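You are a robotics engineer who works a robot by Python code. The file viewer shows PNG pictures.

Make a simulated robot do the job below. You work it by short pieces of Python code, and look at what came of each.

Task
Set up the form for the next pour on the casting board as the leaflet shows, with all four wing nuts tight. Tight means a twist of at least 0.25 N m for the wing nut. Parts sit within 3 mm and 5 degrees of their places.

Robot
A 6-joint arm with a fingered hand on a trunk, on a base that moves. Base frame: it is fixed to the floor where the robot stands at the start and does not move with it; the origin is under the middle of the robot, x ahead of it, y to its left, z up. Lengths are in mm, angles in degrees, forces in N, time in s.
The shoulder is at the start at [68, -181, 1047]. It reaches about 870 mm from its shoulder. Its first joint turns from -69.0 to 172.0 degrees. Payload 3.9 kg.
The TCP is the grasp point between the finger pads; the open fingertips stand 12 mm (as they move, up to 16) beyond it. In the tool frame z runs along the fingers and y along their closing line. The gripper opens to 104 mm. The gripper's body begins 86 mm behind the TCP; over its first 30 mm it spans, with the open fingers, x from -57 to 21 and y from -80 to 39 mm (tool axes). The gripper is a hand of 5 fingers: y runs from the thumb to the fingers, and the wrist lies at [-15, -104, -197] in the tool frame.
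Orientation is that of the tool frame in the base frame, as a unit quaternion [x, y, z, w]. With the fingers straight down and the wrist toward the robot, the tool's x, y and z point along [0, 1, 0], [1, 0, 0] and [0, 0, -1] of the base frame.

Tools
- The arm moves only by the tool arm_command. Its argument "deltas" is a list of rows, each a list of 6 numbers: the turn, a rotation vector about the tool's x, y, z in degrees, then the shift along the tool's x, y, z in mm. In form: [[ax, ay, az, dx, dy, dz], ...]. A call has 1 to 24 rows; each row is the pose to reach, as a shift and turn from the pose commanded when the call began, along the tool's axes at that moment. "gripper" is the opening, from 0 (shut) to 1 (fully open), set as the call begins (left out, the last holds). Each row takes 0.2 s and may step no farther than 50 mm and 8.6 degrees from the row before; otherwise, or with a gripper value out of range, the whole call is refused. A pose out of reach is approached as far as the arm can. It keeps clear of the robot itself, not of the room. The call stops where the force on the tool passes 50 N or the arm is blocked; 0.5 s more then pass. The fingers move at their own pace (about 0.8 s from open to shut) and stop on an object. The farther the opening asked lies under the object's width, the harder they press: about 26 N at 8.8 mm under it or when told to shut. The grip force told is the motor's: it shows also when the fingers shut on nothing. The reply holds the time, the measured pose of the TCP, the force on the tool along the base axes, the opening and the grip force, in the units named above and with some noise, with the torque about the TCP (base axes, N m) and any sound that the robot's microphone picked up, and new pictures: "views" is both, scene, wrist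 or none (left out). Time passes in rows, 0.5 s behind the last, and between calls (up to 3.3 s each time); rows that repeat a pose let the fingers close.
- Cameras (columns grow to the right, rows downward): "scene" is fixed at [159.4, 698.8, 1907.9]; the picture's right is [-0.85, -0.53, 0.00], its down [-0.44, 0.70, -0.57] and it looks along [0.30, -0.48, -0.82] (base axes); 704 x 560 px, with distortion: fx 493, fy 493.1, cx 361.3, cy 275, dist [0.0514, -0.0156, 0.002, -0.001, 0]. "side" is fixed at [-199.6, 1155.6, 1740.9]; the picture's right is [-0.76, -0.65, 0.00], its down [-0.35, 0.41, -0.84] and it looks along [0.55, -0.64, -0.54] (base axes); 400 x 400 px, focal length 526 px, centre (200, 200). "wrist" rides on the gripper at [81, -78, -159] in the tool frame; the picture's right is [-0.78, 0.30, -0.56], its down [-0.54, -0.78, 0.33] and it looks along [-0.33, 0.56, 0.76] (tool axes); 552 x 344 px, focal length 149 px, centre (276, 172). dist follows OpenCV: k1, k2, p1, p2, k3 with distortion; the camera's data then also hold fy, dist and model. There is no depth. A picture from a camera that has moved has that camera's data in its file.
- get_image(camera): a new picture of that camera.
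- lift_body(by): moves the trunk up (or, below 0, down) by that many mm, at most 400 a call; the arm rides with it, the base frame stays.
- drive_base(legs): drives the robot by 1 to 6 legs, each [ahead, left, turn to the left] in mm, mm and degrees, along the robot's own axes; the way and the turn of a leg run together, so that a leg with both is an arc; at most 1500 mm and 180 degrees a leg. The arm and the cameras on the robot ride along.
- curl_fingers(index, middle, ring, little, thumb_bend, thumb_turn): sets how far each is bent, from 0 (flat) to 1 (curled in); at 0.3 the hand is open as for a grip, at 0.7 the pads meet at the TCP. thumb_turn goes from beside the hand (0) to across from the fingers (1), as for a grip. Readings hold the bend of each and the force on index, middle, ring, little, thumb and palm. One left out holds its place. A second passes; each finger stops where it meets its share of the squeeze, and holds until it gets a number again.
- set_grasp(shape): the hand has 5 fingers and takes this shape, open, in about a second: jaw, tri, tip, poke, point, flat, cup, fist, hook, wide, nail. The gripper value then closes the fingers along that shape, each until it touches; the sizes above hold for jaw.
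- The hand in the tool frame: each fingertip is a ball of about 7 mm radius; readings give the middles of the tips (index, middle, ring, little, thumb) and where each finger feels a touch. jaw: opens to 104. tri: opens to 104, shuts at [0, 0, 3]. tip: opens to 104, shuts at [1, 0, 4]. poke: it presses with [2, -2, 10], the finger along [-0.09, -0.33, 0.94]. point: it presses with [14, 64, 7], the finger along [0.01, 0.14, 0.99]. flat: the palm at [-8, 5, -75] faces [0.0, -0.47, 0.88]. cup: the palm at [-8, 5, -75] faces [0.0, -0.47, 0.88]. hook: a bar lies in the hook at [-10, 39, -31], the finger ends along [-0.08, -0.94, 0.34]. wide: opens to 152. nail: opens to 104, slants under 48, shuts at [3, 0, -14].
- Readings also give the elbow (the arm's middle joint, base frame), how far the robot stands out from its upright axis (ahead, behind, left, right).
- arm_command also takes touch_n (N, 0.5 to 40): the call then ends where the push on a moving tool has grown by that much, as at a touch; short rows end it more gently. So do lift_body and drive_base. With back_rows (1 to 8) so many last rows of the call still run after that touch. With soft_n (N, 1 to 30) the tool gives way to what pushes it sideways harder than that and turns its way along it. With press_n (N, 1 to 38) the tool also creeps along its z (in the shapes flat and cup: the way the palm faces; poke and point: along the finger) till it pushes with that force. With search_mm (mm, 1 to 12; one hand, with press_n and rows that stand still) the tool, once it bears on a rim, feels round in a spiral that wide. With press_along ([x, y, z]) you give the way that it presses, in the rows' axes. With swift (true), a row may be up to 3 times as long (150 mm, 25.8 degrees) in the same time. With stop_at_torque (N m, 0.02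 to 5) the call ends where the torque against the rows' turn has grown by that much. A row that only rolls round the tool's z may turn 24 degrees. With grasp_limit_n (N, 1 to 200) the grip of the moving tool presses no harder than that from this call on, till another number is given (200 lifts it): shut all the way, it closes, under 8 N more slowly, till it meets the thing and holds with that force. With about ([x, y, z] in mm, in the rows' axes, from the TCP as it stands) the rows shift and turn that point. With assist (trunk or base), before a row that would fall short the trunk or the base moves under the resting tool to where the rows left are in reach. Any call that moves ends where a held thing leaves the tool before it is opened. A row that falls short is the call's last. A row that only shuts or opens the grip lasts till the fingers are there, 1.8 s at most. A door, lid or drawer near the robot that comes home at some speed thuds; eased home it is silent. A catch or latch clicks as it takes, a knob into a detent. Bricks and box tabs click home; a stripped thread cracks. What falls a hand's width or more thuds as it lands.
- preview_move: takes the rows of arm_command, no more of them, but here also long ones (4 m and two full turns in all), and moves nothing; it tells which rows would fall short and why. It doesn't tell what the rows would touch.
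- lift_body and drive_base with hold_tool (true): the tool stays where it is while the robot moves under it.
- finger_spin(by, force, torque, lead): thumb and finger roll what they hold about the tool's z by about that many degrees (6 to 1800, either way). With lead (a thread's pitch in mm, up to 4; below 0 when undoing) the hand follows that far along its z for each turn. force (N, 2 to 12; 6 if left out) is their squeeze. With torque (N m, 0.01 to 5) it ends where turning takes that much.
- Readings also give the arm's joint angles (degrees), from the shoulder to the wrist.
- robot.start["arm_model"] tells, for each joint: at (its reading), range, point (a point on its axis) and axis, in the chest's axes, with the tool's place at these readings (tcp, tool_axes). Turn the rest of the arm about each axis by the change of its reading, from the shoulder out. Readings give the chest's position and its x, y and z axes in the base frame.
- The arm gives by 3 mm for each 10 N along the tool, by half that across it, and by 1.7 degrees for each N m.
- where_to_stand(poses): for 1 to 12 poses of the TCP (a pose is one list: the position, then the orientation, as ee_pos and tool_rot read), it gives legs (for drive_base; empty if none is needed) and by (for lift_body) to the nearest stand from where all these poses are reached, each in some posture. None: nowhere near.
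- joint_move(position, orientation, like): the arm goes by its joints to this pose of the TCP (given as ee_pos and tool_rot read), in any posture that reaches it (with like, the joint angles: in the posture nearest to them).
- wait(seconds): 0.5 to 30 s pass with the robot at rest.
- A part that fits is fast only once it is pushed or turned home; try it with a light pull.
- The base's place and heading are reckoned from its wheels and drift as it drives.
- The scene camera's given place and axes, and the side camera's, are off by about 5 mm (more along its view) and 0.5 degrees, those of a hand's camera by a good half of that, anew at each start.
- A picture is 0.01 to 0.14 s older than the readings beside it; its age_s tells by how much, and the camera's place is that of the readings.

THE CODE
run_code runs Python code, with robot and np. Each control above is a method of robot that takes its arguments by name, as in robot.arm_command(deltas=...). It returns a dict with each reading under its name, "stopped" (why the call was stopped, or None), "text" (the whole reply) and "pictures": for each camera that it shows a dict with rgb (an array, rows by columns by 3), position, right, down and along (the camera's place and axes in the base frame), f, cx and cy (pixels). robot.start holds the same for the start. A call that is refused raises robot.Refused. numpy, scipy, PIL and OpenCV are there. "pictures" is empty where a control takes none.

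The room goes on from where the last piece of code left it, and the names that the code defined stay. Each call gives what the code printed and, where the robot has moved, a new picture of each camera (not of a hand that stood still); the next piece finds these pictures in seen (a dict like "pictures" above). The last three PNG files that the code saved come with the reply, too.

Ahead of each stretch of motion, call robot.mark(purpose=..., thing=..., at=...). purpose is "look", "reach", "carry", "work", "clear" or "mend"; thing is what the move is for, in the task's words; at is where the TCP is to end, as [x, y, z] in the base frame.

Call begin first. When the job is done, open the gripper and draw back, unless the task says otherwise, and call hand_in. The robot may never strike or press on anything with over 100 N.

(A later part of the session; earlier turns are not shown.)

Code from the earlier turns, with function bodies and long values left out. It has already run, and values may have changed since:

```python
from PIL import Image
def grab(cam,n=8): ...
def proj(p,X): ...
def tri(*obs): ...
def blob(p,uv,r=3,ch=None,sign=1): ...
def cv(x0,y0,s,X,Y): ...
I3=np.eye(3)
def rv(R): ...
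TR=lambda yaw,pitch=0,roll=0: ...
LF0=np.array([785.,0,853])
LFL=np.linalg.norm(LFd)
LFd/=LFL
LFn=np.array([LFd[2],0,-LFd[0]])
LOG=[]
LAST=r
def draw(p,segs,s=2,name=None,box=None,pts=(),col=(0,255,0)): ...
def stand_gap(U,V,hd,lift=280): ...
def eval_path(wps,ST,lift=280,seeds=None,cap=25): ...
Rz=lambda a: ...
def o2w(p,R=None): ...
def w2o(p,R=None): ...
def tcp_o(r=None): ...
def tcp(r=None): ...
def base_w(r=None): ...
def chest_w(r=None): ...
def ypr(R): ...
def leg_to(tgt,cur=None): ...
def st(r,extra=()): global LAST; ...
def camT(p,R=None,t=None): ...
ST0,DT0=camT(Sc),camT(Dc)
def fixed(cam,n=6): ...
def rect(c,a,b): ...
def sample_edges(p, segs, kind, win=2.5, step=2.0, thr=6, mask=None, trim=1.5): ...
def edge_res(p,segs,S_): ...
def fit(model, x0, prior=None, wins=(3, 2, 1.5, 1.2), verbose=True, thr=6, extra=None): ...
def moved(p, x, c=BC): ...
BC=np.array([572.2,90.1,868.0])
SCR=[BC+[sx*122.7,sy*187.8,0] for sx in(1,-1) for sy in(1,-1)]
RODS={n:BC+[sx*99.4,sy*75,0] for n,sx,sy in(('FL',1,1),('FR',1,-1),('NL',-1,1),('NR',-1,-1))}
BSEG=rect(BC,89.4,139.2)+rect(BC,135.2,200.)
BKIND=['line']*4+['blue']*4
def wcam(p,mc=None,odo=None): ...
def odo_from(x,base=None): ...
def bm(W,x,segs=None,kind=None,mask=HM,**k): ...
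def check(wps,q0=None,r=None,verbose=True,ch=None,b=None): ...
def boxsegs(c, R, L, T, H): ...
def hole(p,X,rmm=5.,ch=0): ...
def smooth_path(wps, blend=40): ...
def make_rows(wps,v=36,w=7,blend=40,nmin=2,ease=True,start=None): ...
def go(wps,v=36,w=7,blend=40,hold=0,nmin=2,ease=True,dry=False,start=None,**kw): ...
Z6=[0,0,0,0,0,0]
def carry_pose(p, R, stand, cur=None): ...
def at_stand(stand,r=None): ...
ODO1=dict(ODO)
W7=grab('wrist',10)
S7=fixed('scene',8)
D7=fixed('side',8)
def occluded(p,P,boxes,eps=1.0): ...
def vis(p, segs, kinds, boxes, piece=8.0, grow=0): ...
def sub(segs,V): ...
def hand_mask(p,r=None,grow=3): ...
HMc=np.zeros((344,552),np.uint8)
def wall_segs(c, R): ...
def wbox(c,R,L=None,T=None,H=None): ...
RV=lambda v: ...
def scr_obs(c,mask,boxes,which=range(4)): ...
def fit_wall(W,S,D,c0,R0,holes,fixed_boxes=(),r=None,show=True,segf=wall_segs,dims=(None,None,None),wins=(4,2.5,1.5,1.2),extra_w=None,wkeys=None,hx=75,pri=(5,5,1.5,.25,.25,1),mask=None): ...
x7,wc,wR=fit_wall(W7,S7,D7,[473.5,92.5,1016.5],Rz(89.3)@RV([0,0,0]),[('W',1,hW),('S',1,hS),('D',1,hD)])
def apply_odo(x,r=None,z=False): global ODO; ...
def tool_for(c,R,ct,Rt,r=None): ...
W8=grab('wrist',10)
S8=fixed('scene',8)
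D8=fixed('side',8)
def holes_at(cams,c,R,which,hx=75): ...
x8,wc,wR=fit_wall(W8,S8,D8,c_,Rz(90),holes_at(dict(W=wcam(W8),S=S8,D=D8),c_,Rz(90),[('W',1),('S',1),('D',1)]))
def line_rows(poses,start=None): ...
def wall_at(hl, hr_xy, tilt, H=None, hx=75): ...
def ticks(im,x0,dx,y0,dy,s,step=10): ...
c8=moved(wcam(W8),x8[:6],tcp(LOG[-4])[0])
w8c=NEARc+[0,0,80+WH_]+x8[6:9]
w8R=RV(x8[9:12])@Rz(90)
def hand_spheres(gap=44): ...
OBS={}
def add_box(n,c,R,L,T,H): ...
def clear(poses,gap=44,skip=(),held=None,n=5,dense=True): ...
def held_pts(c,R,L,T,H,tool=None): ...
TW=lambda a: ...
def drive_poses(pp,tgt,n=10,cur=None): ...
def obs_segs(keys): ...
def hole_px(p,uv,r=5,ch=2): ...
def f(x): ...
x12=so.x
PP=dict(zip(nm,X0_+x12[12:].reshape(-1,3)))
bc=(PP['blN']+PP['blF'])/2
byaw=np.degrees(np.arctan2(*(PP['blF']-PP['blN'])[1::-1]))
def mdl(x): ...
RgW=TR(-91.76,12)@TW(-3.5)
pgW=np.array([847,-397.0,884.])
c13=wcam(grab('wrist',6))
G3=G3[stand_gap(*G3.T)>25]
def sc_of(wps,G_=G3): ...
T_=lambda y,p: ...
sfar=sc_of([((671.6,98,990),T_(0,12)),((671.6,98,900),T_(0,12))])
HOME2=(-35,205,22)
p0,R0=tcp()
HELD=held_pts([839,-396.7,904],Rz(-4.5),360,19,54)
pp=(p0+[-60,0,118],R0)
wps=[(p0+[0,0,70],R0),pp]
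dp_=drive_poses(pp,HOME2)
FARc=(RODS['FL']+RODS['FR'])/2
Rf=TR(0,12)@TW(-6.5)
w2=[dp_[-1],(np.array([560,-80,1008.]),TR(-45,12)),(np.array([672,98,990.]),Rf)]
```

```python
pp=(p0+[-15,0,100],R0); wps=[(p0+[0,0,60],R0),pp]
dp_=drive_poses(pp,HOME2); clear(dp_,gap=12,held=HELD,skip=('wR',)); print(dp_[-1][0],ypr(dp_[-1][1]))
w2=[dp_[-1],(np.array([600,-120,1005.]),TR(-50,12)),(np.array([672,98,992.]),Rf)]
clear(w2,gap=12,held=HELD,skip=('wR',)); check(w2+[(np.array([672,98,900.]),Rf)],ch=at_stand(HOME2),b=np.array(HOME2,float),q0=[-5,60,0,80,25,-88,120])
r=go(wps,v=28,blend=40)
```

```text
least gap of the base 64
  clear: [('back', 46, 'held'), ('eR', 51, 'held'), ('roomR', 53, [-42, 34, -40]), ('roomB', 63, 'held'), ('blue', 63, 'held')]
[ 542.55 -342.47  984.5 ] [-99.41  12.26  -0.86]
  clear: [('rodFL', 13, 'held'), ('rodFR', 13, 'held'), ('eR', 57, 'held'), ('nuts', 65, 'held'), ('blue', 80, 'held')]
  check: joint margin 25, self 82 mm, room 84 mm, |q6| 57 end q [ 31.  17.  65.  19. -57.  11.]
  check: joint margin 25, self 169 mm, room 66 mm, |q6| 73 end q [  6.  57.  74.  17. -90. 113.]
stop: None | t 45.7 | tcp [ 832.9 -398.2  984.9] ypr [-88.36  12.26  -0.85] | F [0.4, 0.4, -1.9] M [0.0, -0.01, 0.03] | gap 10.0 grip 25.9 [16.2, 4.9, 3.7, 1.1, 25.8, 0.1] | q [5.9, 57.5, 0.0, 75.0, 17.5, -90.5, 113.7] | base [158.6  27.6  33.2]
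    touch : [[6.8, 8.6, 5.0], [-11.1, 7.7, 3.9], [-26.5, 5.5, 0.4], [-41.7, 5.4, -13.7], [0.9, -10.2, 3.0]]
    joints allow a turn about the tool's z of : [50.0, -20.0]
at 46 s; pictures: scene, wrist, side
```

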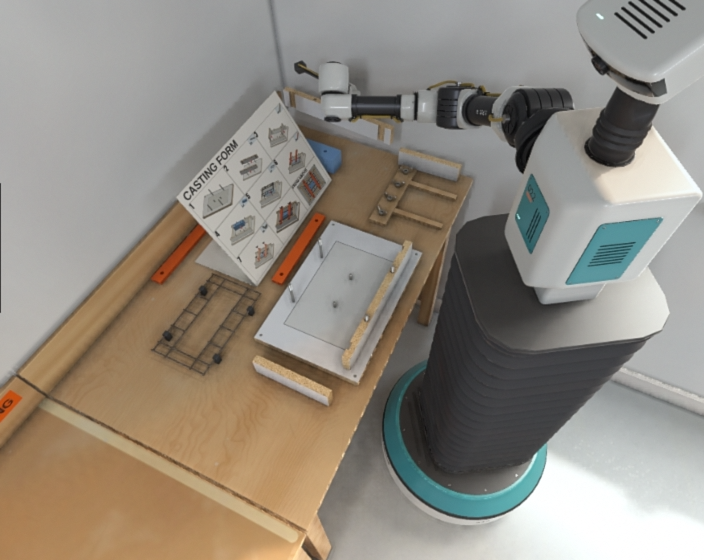

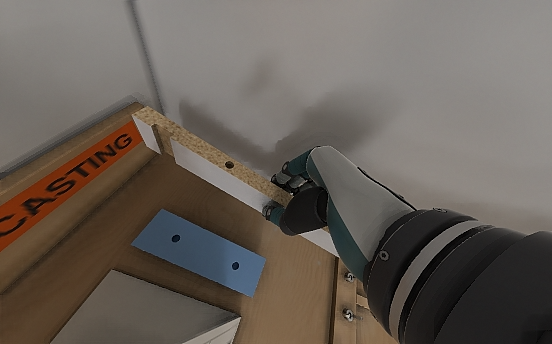

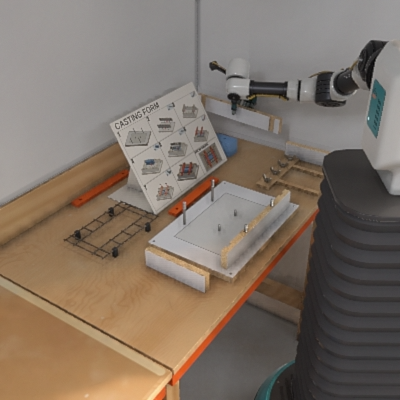

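```python
r=st(robot.drive_base(legs=[leg_to(HOME2)]))
Rf=TR(0,12)@TW(-5.5)
wps=[(np.array([600,-120,1008.]),TR(-50,12)),(np.array([670,98,998.]),Rf)]
clear([tcp()]+wps,gap=12,held=HELD,skip=('wR',))
r=go(wps,v=36,w=6.5,blend=90,hold=1)
W14=grab('wrist',10); S14=fixed('scene',8); D14=fixed('side',8)
c_=np.array([670,90,1018.]); R_=Rz(-90)
draw(wcam(W14),BSEG+list(wall_segs(c_,R_).values()),4,'a.png',(80,40,400,330))
Image.fromarray(np.hstack([draw(S14,list(wall_segs(c_,R_).values()),5,None,(230,170,370,340)),draw(D14,list(wall_segs(c_,R_).values()),5,None,(140,100,280,270))])).save('b.png')
```

```text
stop: None | t 48.4 | tcp [ 541.5 -346.8  984.6] ypr [-99.77  12.19  -0.89] | F [0.1, -0.5, -3.5] M [-0.02, -0.02, 0.0] | gap 9.4 grip 25.7 [15.9, 5.0, 3.4, 2.3, 26.7, 0.0] | q [5.7, 57.5, 0.0, 75.1, 17.6, -90.5, 113.8] | base [-32.7 202.9  21.7]
    touch : [[7.9, 10.2, 4.5], [-10.7, 8.1, 4.7], [-27.1, 6.3, 0.5], [-41.1, 5.2, -11.4], [1.0, -10.1, 3.2]]
  clear: [('rodFL', 18, 'held'), ('rodFR', 18, 'held'), ('eR', 54, 'held'), ('nuts', 65, 'held'), ('blue', 81, 'held')]
  check: joint margin 25, self 93 mm, room 115 mm, |q6| 73 end q [ 34.  19.  79.  19. -73.  16.]
stop: None | t 52.5 | tcp [669.9  99.9 998.4] ypr [ 6.03 12.3  -1.12] | F [0.3, 0.1, -2.5] M [-0.02, 0.02, 0.03] | gap 9.4 grip 26.3 [15.7, 4.9, 3.3, 2.3, 26.3, 0.0] | q [33.6, 18.9, 0.0, 79.5, 19.1, -73.8, 16.3] | base [-32.7 202.8  21.7]
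    touch : [[7.4, 10.4, 5.6], [-10.8, 7.7, 4.6], [-26.4, 5.8, 0.1], [-41.3, 5.0, -12.1], [1.3, -10.5, 2.3]]
    joints allow a turn about the tool's z of : [90.0, -70.0]
at 52 s; pictures: scene, wrist, side, a.png, b.png
```

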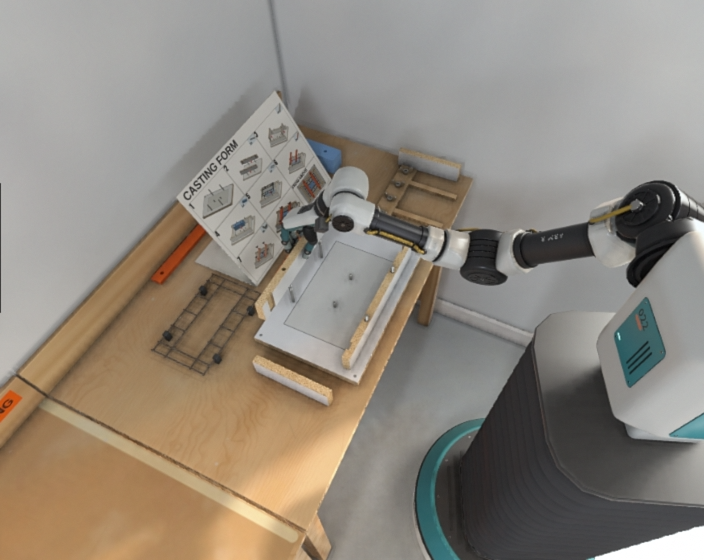

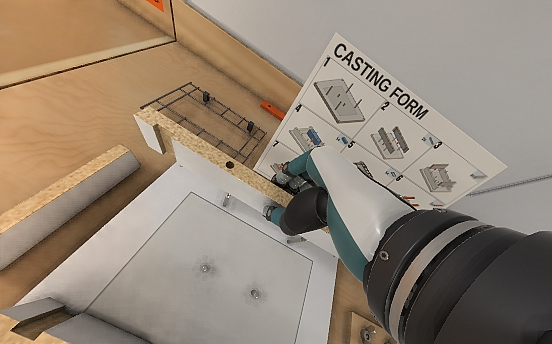

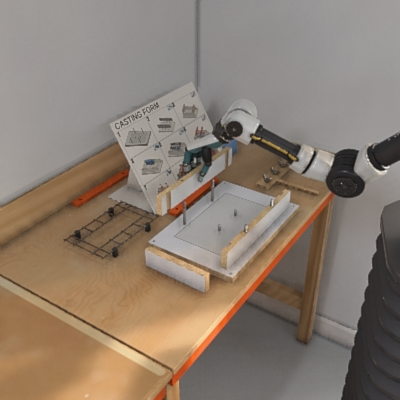

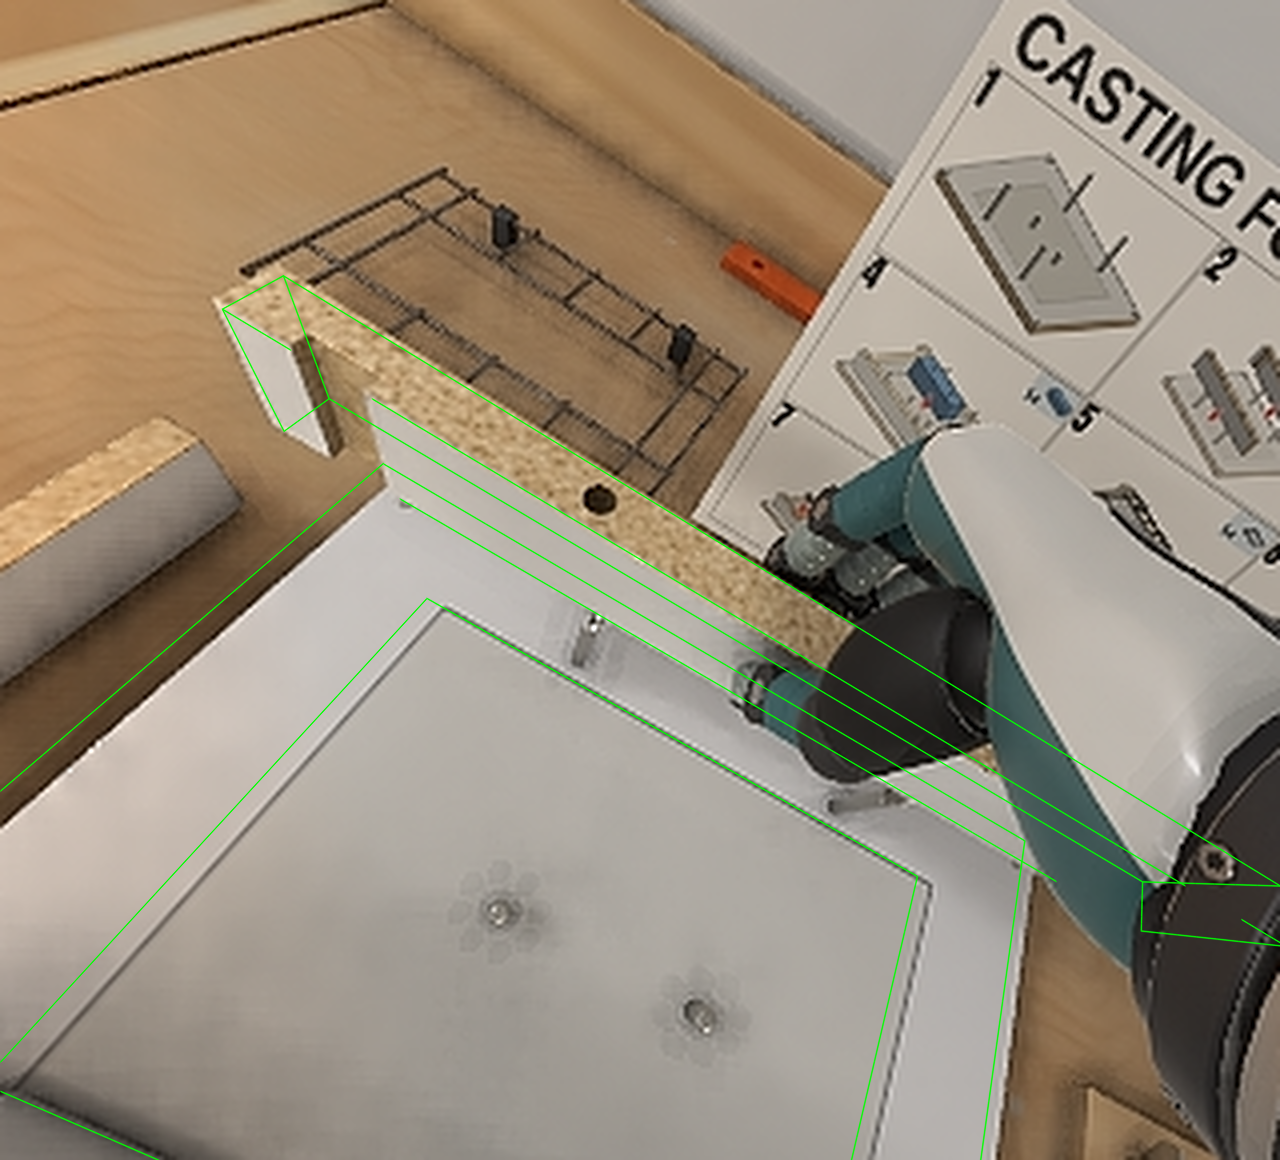

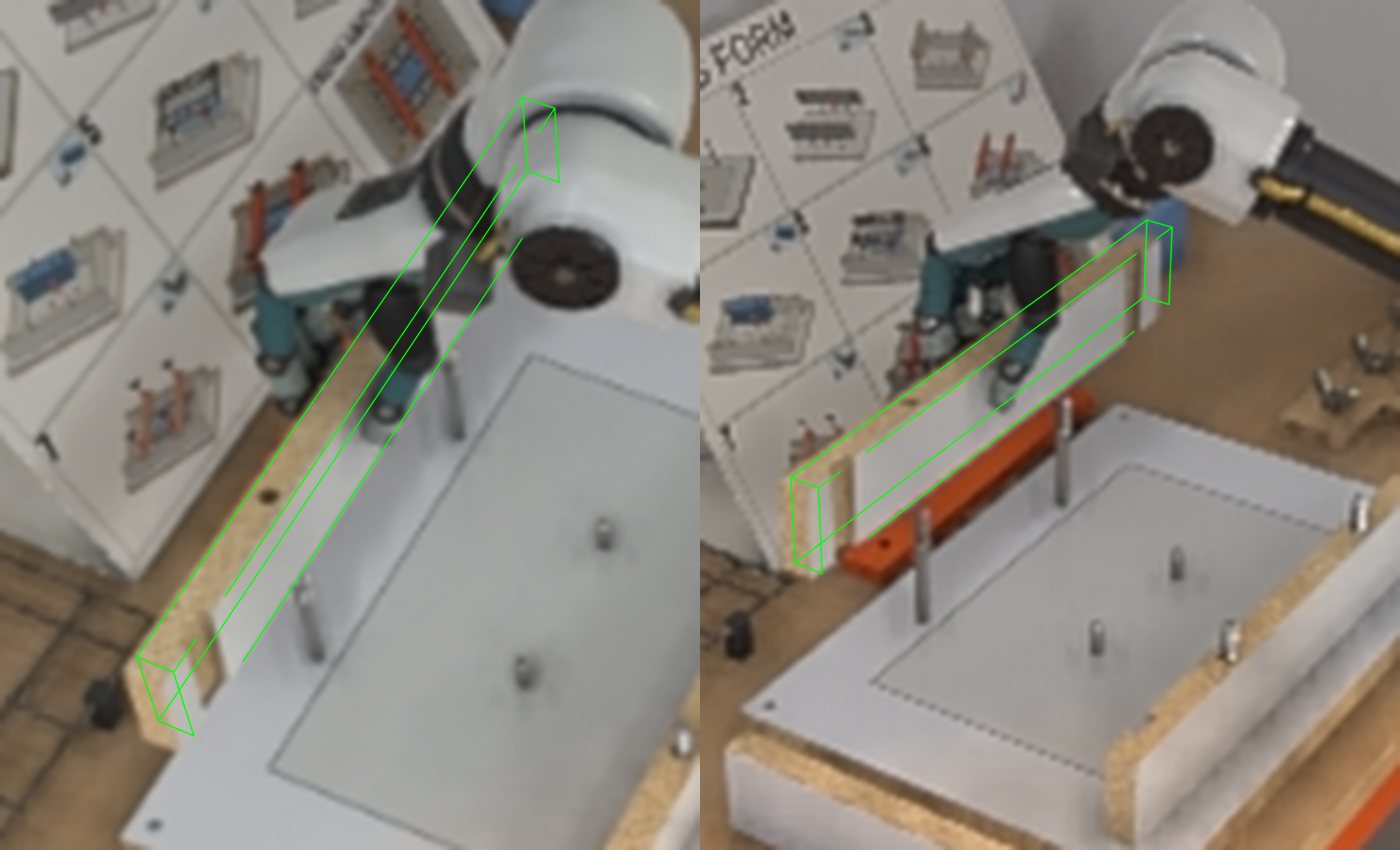

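```python
def reg_board(W,boxes,x0=(0,0,0,0,0,0),wins=(7,4,2,1.2),mask=None,apply=True,extra=None,name=None,pri=(10,10,1.5,.25,.25,1.5),r=None):
    P0=tcp(r)[0]; cw=wcam(W); mask=HMc if mask is None else mask
    sg=BSEG+(extra[0] if extra else []); kd=BKIND+(extra[1] if extra else [])
    V=vis(moved(cw,x0,P0),sg,None,boxes)
    mdl=lambda x:[dict(cam=moved(cw,x,P0),segs=sub(sg,V),kind=[kd[v[0]] for v in V],mask=mask,thr=4)]
    x=fit(mdl,x0,wins=wins,extra=lambda x:x/np.array(pri))
    if name: m=mdl(x)[0]; draw(m['cam'],m['segs'],2.5,name)
    if apply: apply_odo(x,r)
    return x
grow=lambda b_,g:(b_[0],b_[1],np.array(b_[2])+g)
x=reg_board(W14,[grow(OBS['wN'],1),grow(wbox(c_,R_),4)],x0=(0,8,0,0,0,0))
WH_=54.3
c14=wcam(W14); hW=hole_px(c14,cv(80,40,4,599,499),6,0); hS=hole_px(S14,cv(230,170,5,268,496),3,0); X=tri((c14,hW),(S14,hS)); print(X)
c_=X[0]+[-1,-75,0]
x14,wc,wR=fit_wall(W14,S14,D14,c_,Rz(-90.7),[('W',-1,hW),('S',-1,hS)],fixed_boxes=[grow(OBS['wN'],1)],wins=(5,3,1.5,1.2))
print(wc,np.degrees(rv(wR@Rz(90))),'bottom holes',[ (wc+wR@[s_*75,0,-WH_]).round(1) for s_ in(-1,1)],RODS['FL'],RODS['FR'])
```

```text
x [0.08 7.64 1.24 0.37 0.13 0.21] sd [0.42 0.36 0.29 0.09 0.14 0.05]
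   edges [(0, 69, -0.02), (1, 39, -0.38), (2, 32, 0.01), (3, 80, -0.09), (4, 38, 0.31), (5, 105, 0.04)]
(array([ 671.11,  173.67, 1016.25]), [[0.01, -0.02], [0.01, 0.01]])
x [-0.03  0.88  0.97  0.16  0.16  0.03 -0.1   1.66  2.1   1.32  0.32  0.98] sd [0.24 0.33 0.24 0.08 0.09 0.04 0.34 0.27 0.5  0.19 0.16 0.11]
   edges [(0, 69, 0.07), (1, 39, -0.3), (2, 32, 0.02), (3, 80, -0.2), (4, 39, 0.27), (5, 106, 0.1)]
   edges [(0, 77, -0.39), (1, 62, 0.24), (2, 55, 0.02), (4, 4, 0.23), (6, 17, 0.05), (8, 9, 0.34)]
   pts [[-1.03, -0.67]]
   edges [(0, 10, -0.14), (1, 22, 0.1), (2, 26, 0.01), (4, 1, -0.22), (5, 3, -0.08), (7, 6, 0.76), (8, 6, 0.05), (10, 3, 0.18)]
   pts [[-0.03, -0.22]]
   edges [(0, 20, -0.09), (1, 15, 0.07), (2, 32, 0.27), (5, 2, -0.09), (6, 6, 0.14), (7, 8, 0.08), (8, 8, -0.1), (9, 1, 1.0), (10, 2, 0.17)]
[(0, 'tp'), (1, 'tm'), (2, 'bm'), (3, 'te1'), (4, 'te0'), (5, 'v1m'), (6, 'v0m'), (7, 'tm1'), (8, 'tm0')]
[ 670.01  100.32 1018.35] [1.32 0.32 0.28] bottom holes [array([669.3, 176.5, 965.8]), array([670.1,  26.6, 962.3])] [671.6 165.1 868. ] [671.6  15.1 868. ]
at 52 s; pictures: a.png, b.png
```

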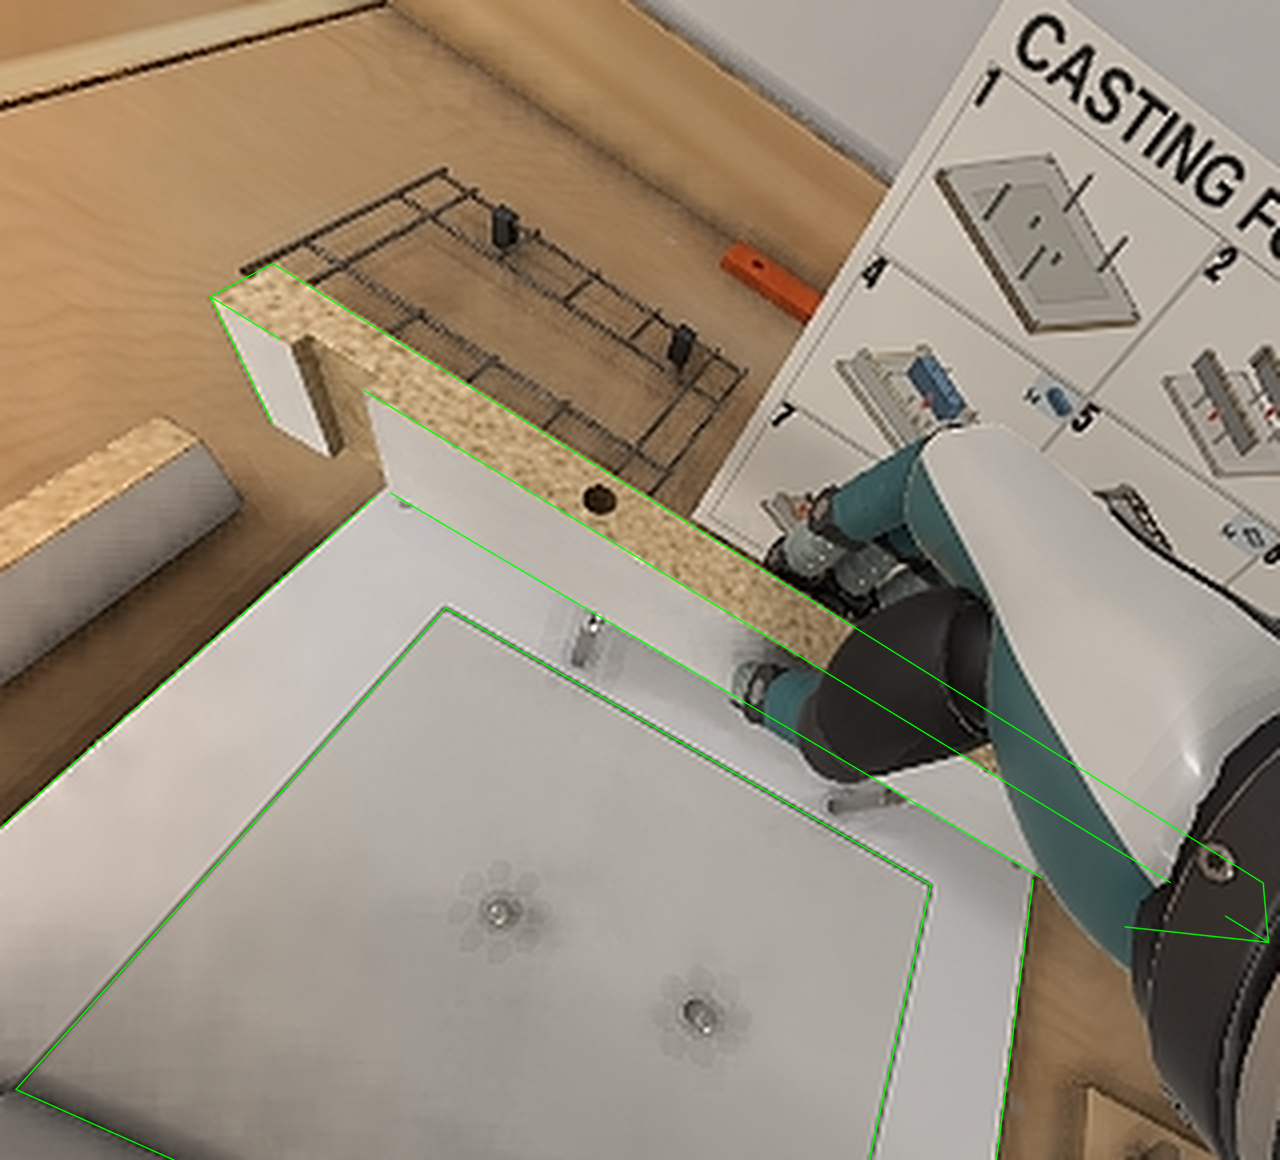

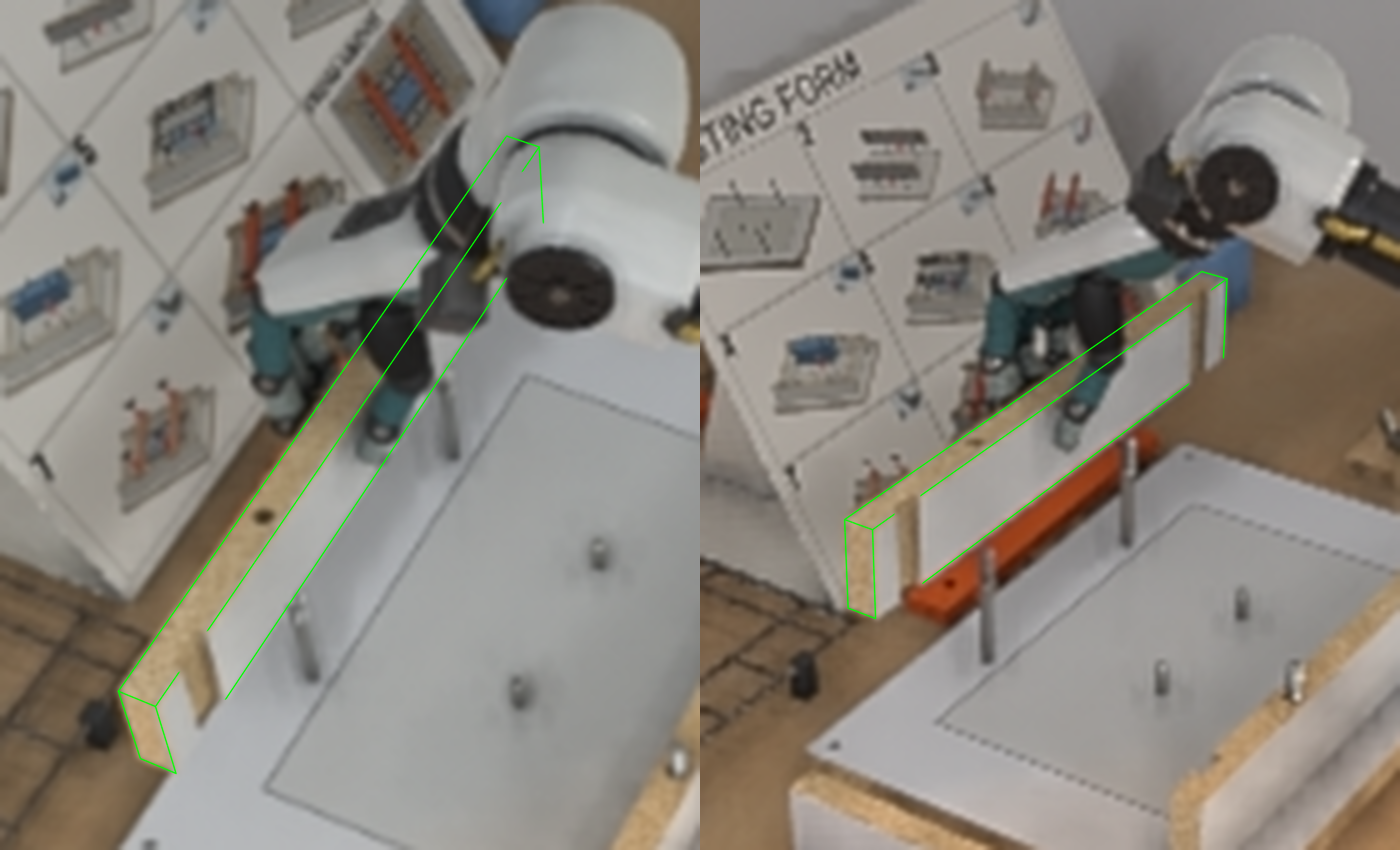

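```python
DS=[dict(c=moved(wcam(W7,odo=ODO1),x7[:6],[472.6,93.5,992.6]),S=S7,D=D7,wc=np.array([472.61,93.26,1018.38]),wR=RV([-.69,-.42,-1.03])@Rz(90),s=1,r=[r for r in LOG if r['t']==23.9][0],fx=[]),
    dict(c=c8 if False else moved(wcam(W8,odo=dict(R=Rz(x7[5])@ODO1['R'],t=Rz(x7[5])@(ODO1['t']-[472.6,93.5,992.6])+[472.6+x7[0],93.5+x7[1],992.6])),x8[:6],[475.7,92.2,975.4]),S=S8,D=D8,wc=w8c,wR=w8R,s=1,r=[r for r in LOG if r['t']==25.0][0],fx=[]),
    dict(c=moved(wcam(W14),x14[:6],tcp()[0]),S=S14,D=D14,wc=wc-[0,1,1],wR=wR,s=-1,r=LAST,fx=[grow(OBS['wN'],1)])]
def wall_segs2(c,R,L,T,H):
    b_=boxsegs(c,R,L,T,H); P=lambda a_,y,z: np.array(c)+R@np.array([a_,y,-z])
    b_['tm']=(P(-138,-T/2,0),P(138,-T/2,0)); b_['bm']=(P(-138,-T/2,H),P(138,-T/2,H))
    b_['tm1']=(P(161,-T/2,0),P(L/2,-T/2,0)); b_['tm0']=(P(-L/2,-T/2,0),P(-161,-T/2,0)); b_['bm1']=(P(161,-T/2,H),P(L/2,-T/2,H)); b_['bm0']=(P(-L/2,-T/2,H),P(-161,-T/2,H))
    return b_
KEYS=list(wall_segs2([0,0,0],I3,1,1,1).keys())
for d_ in DS:
    bx=[wbox(d_['wc'],d_['wR'],360,19,54.3)]+d_['fx']; sg=list(wall_segs2(d_['wc'],d_['wR'],360,19,54.3).values())
    d_['V']=[vis(d_[k],sg,None,bx) for k in 'cSD']; d_['VB']=vis(d_['c'],BSEG,None,[grow(bx[0],2)]+bx[1:])
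    Hh=d_['wc']+d_['wR']@[75*d_['s'],0,0]; d_['hW']=hole_px(d_['c'],proj(d_['c'],Hh)[0],7,0); d_['hS']=hole_px(d_['S'],proj(d_['S'],Hh)[0],3,0)
    d_['mS'],d_['mD']=hand_mask(d_['S'],d_['r']),hand_mask(d_['D'],d_['r'])
    d_['scr']=[(i,blob(d_['c'],proj(d_['c'],SCR[i])[0],3)) for i in ((0,3) if d_['s']==1 else ())]
def mdl(x):
    L,T,H,la,lb,ea,eb=np.array([360,19,54.3,89.4,139.2,135.2,200])+x[:7]; M=[]; bs_=rect(BC,la,lb)+rect(BC,ea,eb)
    for j,d_ in enumerate(DS):
        y=x[7+12*j:19+12*j]; cm=moved(d_['c'],y[:6],d_['c']['position']); c=d_['wc']+y[6:9]; R=RV(y[9:])@d_['wR']; sg=list(wall_segs2(c,R,L,T,H).values()); Hh=c+R@[75*d_['s'],0,0]
        kd=lambda V:['chroma' if KEYS[v[0]][0] in'tv' else 'edge' for v in V]
        M+=[dict(cam=cm,segs=sub(bs_,d_['VB']),kind=[BKIND[v[0]] for v in d_['VB']],mask=HMc,thr=4),
            dict(cam=cm,segs=sub(sg,d_['V'][0]),kind=kd(d_['V'][0]),mask=HMc,pts=[(Hh,d_['hW'],.1)],thr=3.5),
            dict(cam=d_['S'],segs=sub(sg,d_['V'][1]),kind=kd(d_['V'][1]),mask=d_['mS'],pts=[(Hh,d_['hS'],.12)],thr=4),
            dict(cam=d_['D'],segs=sub(sg,d_['V'][2]),kind=kd(d_['V'][2]),mask=d_['mD'],thr=4)]
    for cm in (ST0,DT0): M.append(dict(cam=cm,segs=bs_,kind=BKIND,thr=3))
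    return M
xg=fit(mdl,np.zeros(43),prior=[2,1,2,1,1,1,1]+[2,2,2,.3,.3,.3,5,5,5,3,3,3]*3,wins=(2,1.7,1.7))
print(np.array([360,19,54.3,89.4,139.2,135.2,200])+xg[:7])
for j,d_ in enumerate(DS):
    y=xg[7+12*j:19+12*j]; c=d_['wc']+y[6:9]; R=RV(y[9:])@d_['wR']; print(y[:6],c,[(c+R@[s_*75,0,-54.3-xg[2]]).round(1) for s_ in(-1,1)])
```

```text
x [ 0.75 -0.45 -0.    0.02  0.32  0.07 -0.18 -0.42 -0.97  0.15  0.1  -0.05  0.07  0.71 -0.74 -1.37  0.28 -0.18  0.16 -0.27 -1.11  0.2   0.13 -0.03  0.06  0.67
 -0.77 -1.23  0.28 -0.27  0.13  0.84  0.97 -0.15 -0.15  0.15  0.04  0.9   0.4   0.11  0.11  0.12  0.19] sd [0.38 0.07 0.34 0.06 0.09 0.07 0.09 0.19 0.49 0.26 0.07 0.04 0.04 0.24 0.3  0.5  0.18 0.17 0.09 0.19 0.5  0.27 0.08 0.04 0.03 0.23 0.3  0.49 0.18 0.16 0.08
 0.41 0.44 0.17 0.06 0.07 0.04 0.27 0.25 0.42 0.15 0.19 0.08]
   edges [(0, 35, -0.1), (3, 54, -0.09), (4, 3, -0.01), (5, 11, -0.02), (6, 50, 0.04), (8, 12, -0.02), (9, 112, -0.01), (10, 22, 0.12), (11, 19, -0.14)]
   edges [(0, 103, 0.01), (1, 58, -0.03), (2, 93, 0.08), (5, 9, 0.03), (7, 6, -0.05)]
   pts [[0.07, -0.12]]
   edges [(0, 39, 0.17), (1, 20, -0.02), (2, 35, -0.43), (5, 3, -0.25), (6, 5, 0.15), (7, 5, -0.16), (9, 3, -0.02)]
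   pts [[0.07, -0.18]]
   edges [(0, 16, 0.04), (1, 12, -0.08), (2, 32, 0.06), (5, 2, -0.3), (6, 8, -0.06), (7, 8, -0.22), (8, 4, -0.33), (9, 2, -0.22)]
   edges [(0, 36, -0.09), (3, 47, -0.09), (4, 1, 0.03), (5, 15, -0.04), (6, 51, 0.05), (8, 12, -0.13), (9, 118, 0.03), (10, 19, 0.14), (11, 23, -0.1)]
   edges [(0, 103, 0.05), (1, 59, -0.05), (2, 96, -0.0), (3, 2, 0.38), (5, 9, -0.03), (7, 13, -0.08)]
   pts [[0.03, -0.14]]
   edges [(0, 35, 0.15), (1, 19, -0.05), (2, 34, 0.21), (5, 3, -0.02), (6, 5, 0.18), (7, 5, -0.03), (9, 3, -0.09), (10, 1, -0.17)]
   pts [[-0.04, -0.27]]
   edges [(0, 16, -0.02), (1, 11, -0.05), (2, 29, 0.02), (5, 2, 0.01), (6, 8, -0.17), (7, 8, -0.23), (8, 4, -0.35), (9, 2, -0.27)]
   edges [(0, 69, 0.05), (1, 39, -0.15), (2, 32, 0.05), (3, 80, -0.03), (4, 38, 0.1), (5, 106, 0.01)]
   edges [(0, 77, -0.13), (1, 62, 0.1), (2, 53, -0.02), (4, 5, -0.07), (6, 17, 0.04), (8, 10, 0.13), (10, 7, 0.03)]
   pts [[0.02, -0.11]]
   edges [(0, 21, -1.08), (1, 21, 0.08), (2, 26, -0.0), (4, 1, -0.26), (5, 3, 0.07), (7, 6, 0.56), (8, 6, 0.04), (10, 3, 0.11), (12, 1, -1.35)]
   pts [[-0.1, -0.33]]
   edges [(0, 19, -0.04), (1, 14, -0.03), (2, 32, 0.19), (5, 2, 0.09), (6, 5, -0.06), (7, 8, -0.1), (8, 8, -0.1), (10, 2, 0.07), (11, 1, 0.14), (12, 2, 0.18)]
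   edges [(0, 48, -0.05), (1, 32, 0.15), (2, 48, 0.13), (3, 36, 0.11), (4, 69, 0.03), (5, 47, 0.1), (6, 72, -0.04), (7, 56, -0.06)]
   edges [(0, 33, 0.03), (1, 26, 0.15), (2, 30, 0.11), (3, 29, 0.21), (4, 48, -0.11), (5, 39, -0.11), (6, 48, -0.17), (7, 45, -0.13)]
[360.75  18.55  54.3   89.42 139.52 135.27 199.82]
[-0.42 -0.97  0.15  0.1  -0.05  0.07] [ 473.32   92.52 1017.01] [array([472.8,  17.1, 963.2]), array([475. , 167.1, 962.2])]
[-0.27 -1.11  0.2   0.13 -0.03  0.06] [473.72  89.85 999.82] [array([474.5,  15.2, 945.1]), array([473.6, 165.2, 946. ])]
[ 0.84  0.97 -0.15 -0.15  0.15  0.04] [ 670.91   99.72 1017.47] [array([669.9, 176.1, 965.1]), array([671.1,  26.1, 961.3])]
at 52 s; pictures: none, as the robot has not moved
```

```python
WL_,WT_,WH_=360.5,18.55,54.3
BSEG=rect(BC,89.42,139.5)+rect(BC,135.27,199.82)
wall_segs=lambda c,R: wall_segs2(c,R,WL_,WT_,WH_)
y=xg[31:43]; wc=DS[2]['wc']+y[6:9]; wR=RV(y[9:])@DS[2]['wR']
apply_odo(x14); apply_odo(np.r_[y[:2],0,0,0,0])
def fit_held(W,S,D,c0,R0,holes,segf,dims,fixed_boxes=(),hx=75,wins=(3,2,1.7,1.7),mask=None,extra=None,pri=(3,3,1.5,.25,.25,.6),box=(80,40,400,330),r=None,kindf=None,sigs=(.5,.5,.6),keyf=None,quiet=False):
    r=r or LAST; P0=tcp(r)[0]; cw=wcam(W); mS,mD=hand_mask(S,r),hand_mask(D,r); mask=HMc if mask is None else mask
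    pose_=lambda x:(np.array(c0)+x[6:9],RV(x[9:12])@R0); x=np.zeros(12); keys=list(segf(c0,R0).keys())
    kindf=kindf or (lambda k:'chroma' if k[0] in'tv' else 'edge')
    for rep,ws in enumerate((wins[:2],wins[2:])):
        c,R=pose_(x); boxes=[wbox(c,R,*dims)]+list(fixed_boxes); sg=list(segf(c,R).values()); cw_=moved(cw,x[:6],P0)
        VV=[vis(cm,sg,None,boxes) for cm in(cw_,S,D)]
        if keyf: VV=[[v for v in V if keyf(k,keys[v[0]])] for k,V in zip('WSD',VV)]
        bseg=BSEG+(extra[0] if extra else []); bkind=BKIND+(extra[1] if extra else []); VB=vis(cw_,bseg,None,[grow(boxes[0],2)]+boxes[1:])
        def mdl(x):
            c,R=pose_(x); sg=list(segf(c,R).values()); cm=moved(cw,x[:6],P0); kd=lambda V:[kindf(keys[v[0]]) for v in V]
            hp=lambda k,sg_:[(c+R@[s_*hx,0,0],uv,sg_) for kk,s_,uv in holes if kk==k]
            return [dict(cam=cm,segs=sub(bseg,VB),kind=[bkind[v[0]] for v in VB],mask=mask,thr=4),
                dict(cam=cm,segs=sub(sg,VV[0]),kind=kd(VV[0]),mask=mask,pts=hp('W',.1),thr=3.5,sig=sigs[0]),
                dict(cam=S,segs=sub(sg,VV[1]),kind=kd(VV[1]),mask=mS,pts=hp('S',.15),thr=4,sig=sigs[1]),
                dict(cam=D,segs=sub(sg,VV[2]),kind=kd(VV[2]),mask=mD,pts=hp('D',.2),thr=4,sig=sigs[2])]
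        x=fit(mdl,x,wins=ws,verbose=(rep==1 and not quiet),extra=lambda x:x/np.r_[pri,20,20,20,10,10,10])
    M=mdl(x); draw(M[0]['cam'],M[0]['segs']+M[1]['segs'],4,'a.png',box); ims=[]
    for m in M[2:]:
        u,v=proj(m['cam'],pose_(x)[0]-[0,0,25])[0].round().astype(int); u=min(u,m['cam']['rgb'].shape[1]-70); ims.append(draw(m['cam'],m['segs'],5,None,(u-70,v-85,u+70,v+85)))
    Image.fromarray(np.hstack(ims)).save('b.png')
    if not quiet: print([[keys[v[0]] for v in V] for V in VV])
    c,R=pose_(x); return x,c,R
def shots(n=8): return grab('wrist',n),fixed('scene',n),fixed('side',n)
tg=tool_for(wc,wR,FARc+[0,0,81+WH_],Rz(-90))
r=go([tg],v=8,w=1,nmin=3,hold=1)
W15,S15,D15=shots()
c_=FARc+[0,0,81+WH_]; R_=Rz(-90); Hh=c_+R_@[-75,0,0]
hs=[('W',-1,hole_px(W15,DS[2]['hW'],7,0)),('S',-1,hole_px(S15,proj(S15,Hh)[0],3,0))]
x15,wc,wR=fit_held(W15,S15,D15,c_,R_,hs,wall_segs,(WL_,WT_,WH_),[grow(OBS['wN'],1)])
print(wc,np.degrees(rv(wR@Rz(90))),'bottom holes',[ (wc+wR@[s_*75,0,-WH_]).round(1) for s_ in(-1,1)],RODS['FL'],RODS['FR'])
```

```text
check: joint margin 41, self 92 mm, room 112 mm, |q6| 72 end q [ 32.  19.  78.  19. -72.  16.]
stop: None | t 53.5 | tcp [672.3  97.9 984.4] ypr [ 5.3  10.67 -1.73] | F [-0.3, 0.9, -2.7] M [-0.04, -0.01, 0.03] | gap 9.4 grip 25.1 [15.6, 4.9, 3.4, 2.3, 26.4, 0.0] | q [32.3, 19.1, 0.0, 78.6, 17.4, -71.5, 16.3] | base [-32.3 209.4  21.9]
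    touch : [[7.6, 10.0, 5.3], [-10.8, 8.3, 4.4], [-27.3, 7.2, -0.2], [-41.6, 5.6, -12.3], [0.9, -9.8, 3.6]]
    joints allow a turn about the tool's z of : [90.0, -70.0]
x [-0.08 -1.81  0.59  0.22  0.29  0.04 -0.41 -0.53  0.66 -0.24 -0.16 -0.54] sd [0.18 0.2  0.17 0.05 0.07 0.03 0.27 0.2  0.43 0.16 0.14 0.08]
   edges [(0, 73, 0.06), (1, 40, -0.16), (2, 28, 0.06), (3, 90, -0.06), (4, 40, 0.13), (5, 101, 0.02)]
   edges [(0, 80, -0.19), (1, 62, 0.14), (2, 51, 0.01), (4, 4, 0.38), (6, 17, 0.05), (8, 10, 0.15), (10, 7, 0.12)]
   pts [[-0.01, -0.13]]
   edges [(0, 20, 0.09), (1, 25, 0.07), (2, 25, -0.02), (4, 1, -0.88), (5, 2, 0.04), (7, 6, 0.31), (8, 6, 0.1), (10, 3, 0.1), (12, 2, 0.01)]
   pts [[0.07, -0.12]]
   edges [(0, 19, -0.07), (1, 15, 0.01), (2, 33, 0.21), (5, 2, 0.0), (6, 5, -0.04), (7, 8, -0.12), (8, 8, 0.15), (9, 1, 0.59), (10, 2, -0.07), (11, 1, 0.11), (12, 2, 0.18)]
[['tp', 'tm', 'bm', 'te1', 'te0', 'v1m', 'v0m', 'tm1', 'tm0', 'bm1', 'bm0'], ['tp', 'tm', 'bm', 'te1', 'te0', 'be0', 'v1m', 'v0p', 'v0m', 'tm1', 'tm0', 'bm1', 'bm0'], ['tp', 'tm', 'bm', 'te1', 'te0', 'be0', 'v1m', 'v0p', 'v0m', 'tm1', 'tm0', 'bm1', 'bm0']]
[ 671.19   89.57 1003.96] [-0.24 -0.16 -0.54] bottom holes [array([672. , 164.3, 949.3]), array([670.6,  14.3, 950. ])] [671.6 165.1 868. ] [671.6  15.1 868. ]
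at 54 s; pictures: scene, wrist, side, a.png, b.png
```

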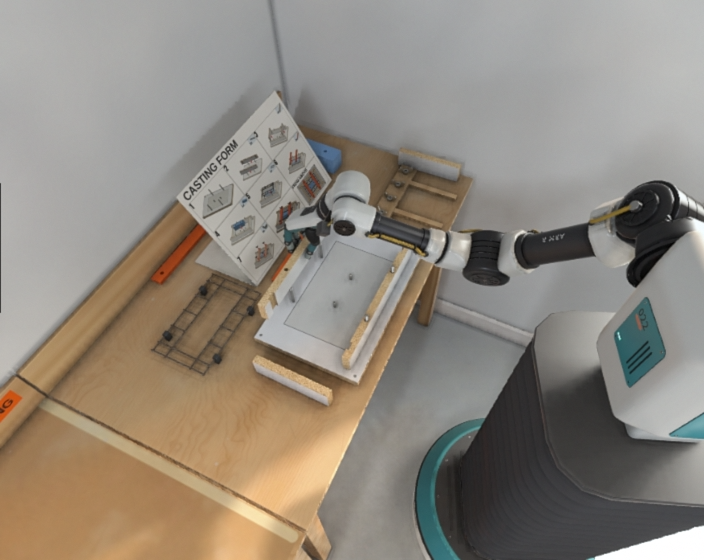

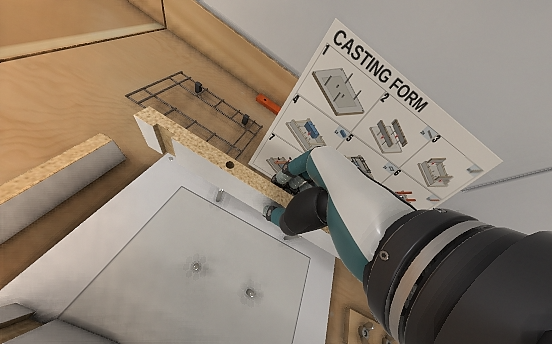

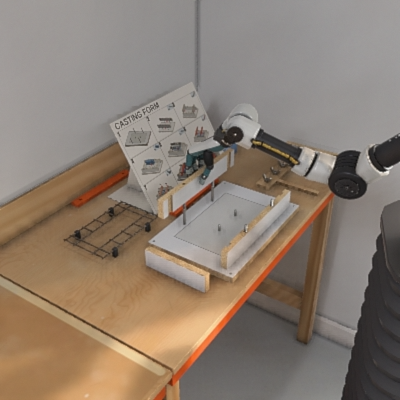

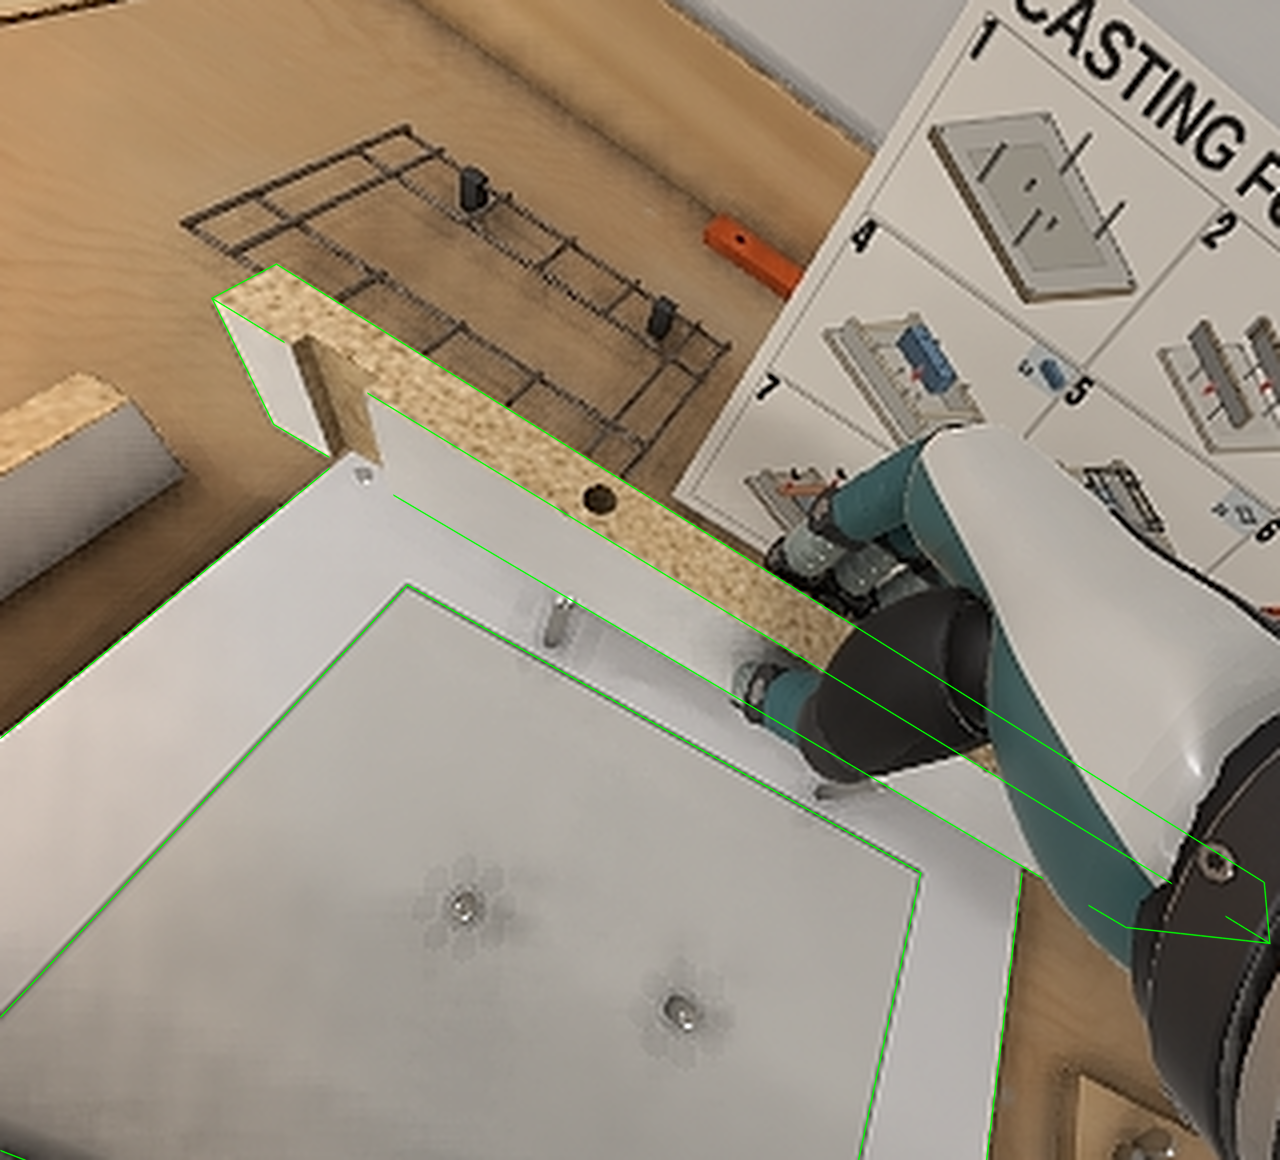

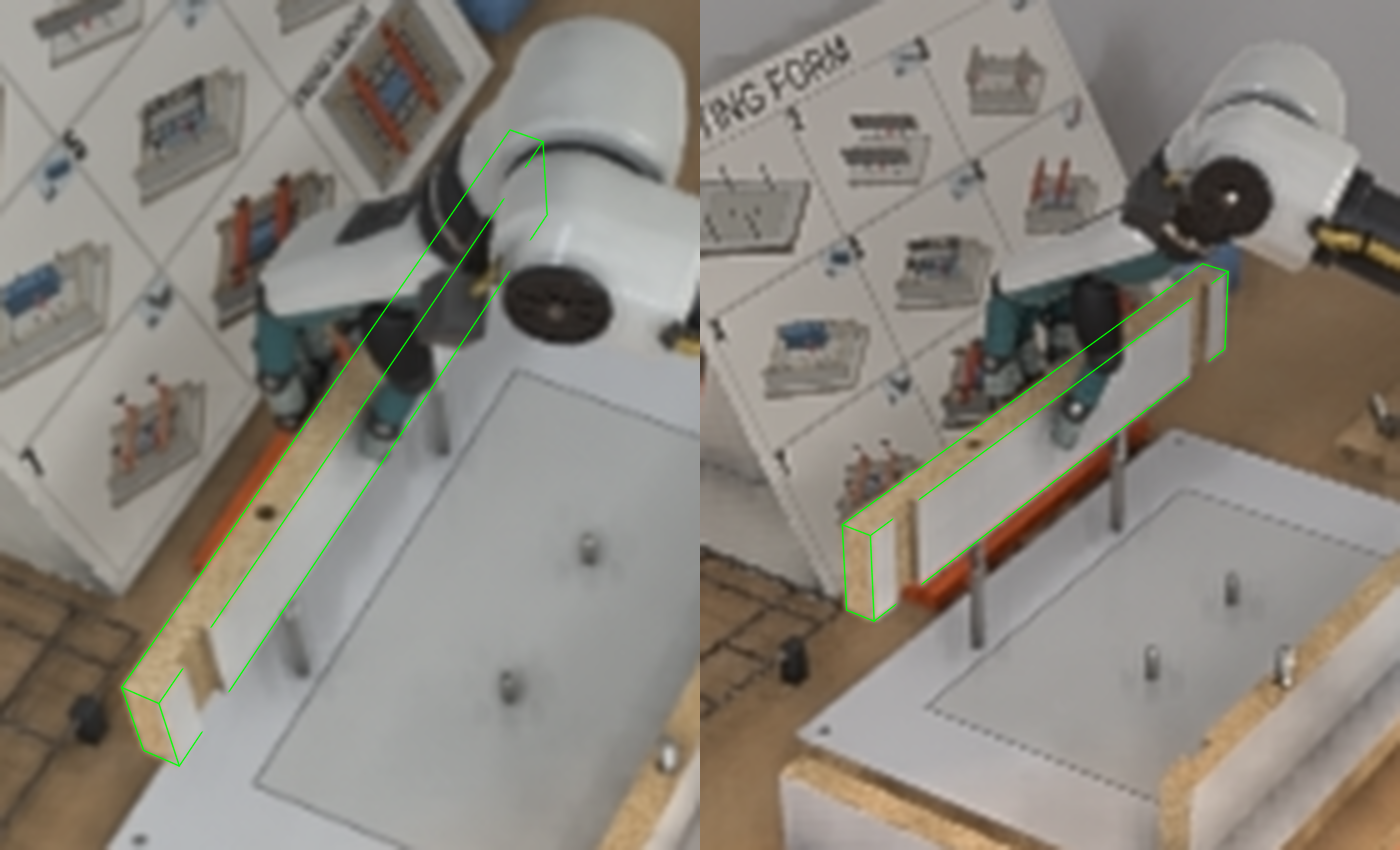

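```python
seq=[(0,0,948),(0,0,946.5),(0,0,945.2),(0,0,944),(0,0,942.5),(0,0,940)]
poses=[tool_for(wc,wR,FARc*[1,1,0]+[du,dv,z+WH_],Rz(-90)) for du,dv,z in seq]
r=st(robot.arm_command(deltas=line_rows(poses),touch_n=5))
W16,S16,D16=shots(6)
c_=FARc*[1,1,0]+[0,0,940+WH_]; Hh=c_+R_@[-75,0,0]
hs=[('W',-1,hole_px(W16,hs[0][2],7,0)),('S',-1,hole_px(S16,proj(S16,Hh)[0],3,0))]; print(hs[0][2],DS[2]['hW'])
x16,wc,wR=fit_held(W16,S16,D16,c_,R_,hs,wall_segs,(WL_,WT_,WH_),[grow(OBS['wN'],1)],wins=(5,3,1.7,1.7),quiet=True)
print(wc,np.degrees(rv(wR@Rz(90))),'bottom holes',[ (wc+wR@[s_*75,0,-WH_]).round(1) for s_ in(-1,1)],RODS['FL'],RODS['FR'])
```

```text
stop: None | t 55.1 | tcp [672.1  99.1 974.6] ypr [ 5.76 10.6  -1.53] | F [0.4, -0.3, -2.6] M [0.0, -0.03, 0.03] | gap 9.6 grip 26.3 [15.4, 4.4, 3.9, 3.1, 26.7, 0.0] | q [32.0, 18.9, 0.0, 77.3, 17.8, -70.1, 15.4] | base [-32.3 209.4  21.9]
    touch : [[8.0, 9.5, 4.6], [-10.5, 7.1, 3.0], [-26.1, 6.3, -1.1], [-41.8, 4.1, -13.1], [0.1, -9.7, 3.3]]
    joints allow a turn about the tool's z of : [90.0, -60.0]
[229.36 164.84] [229.45 164.59]
[671.14  89.92 993.17] [-0.62 -0.55 -0.17] bottom holes [array([671.9, 164.3, 938.1]), array([671.4,  14.3, 939.7])] [671.6 165.1 868. ] [671.6  15.1 868. ]
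at 55 s; pictures: scene, wrist, side, a.png, b.png
```

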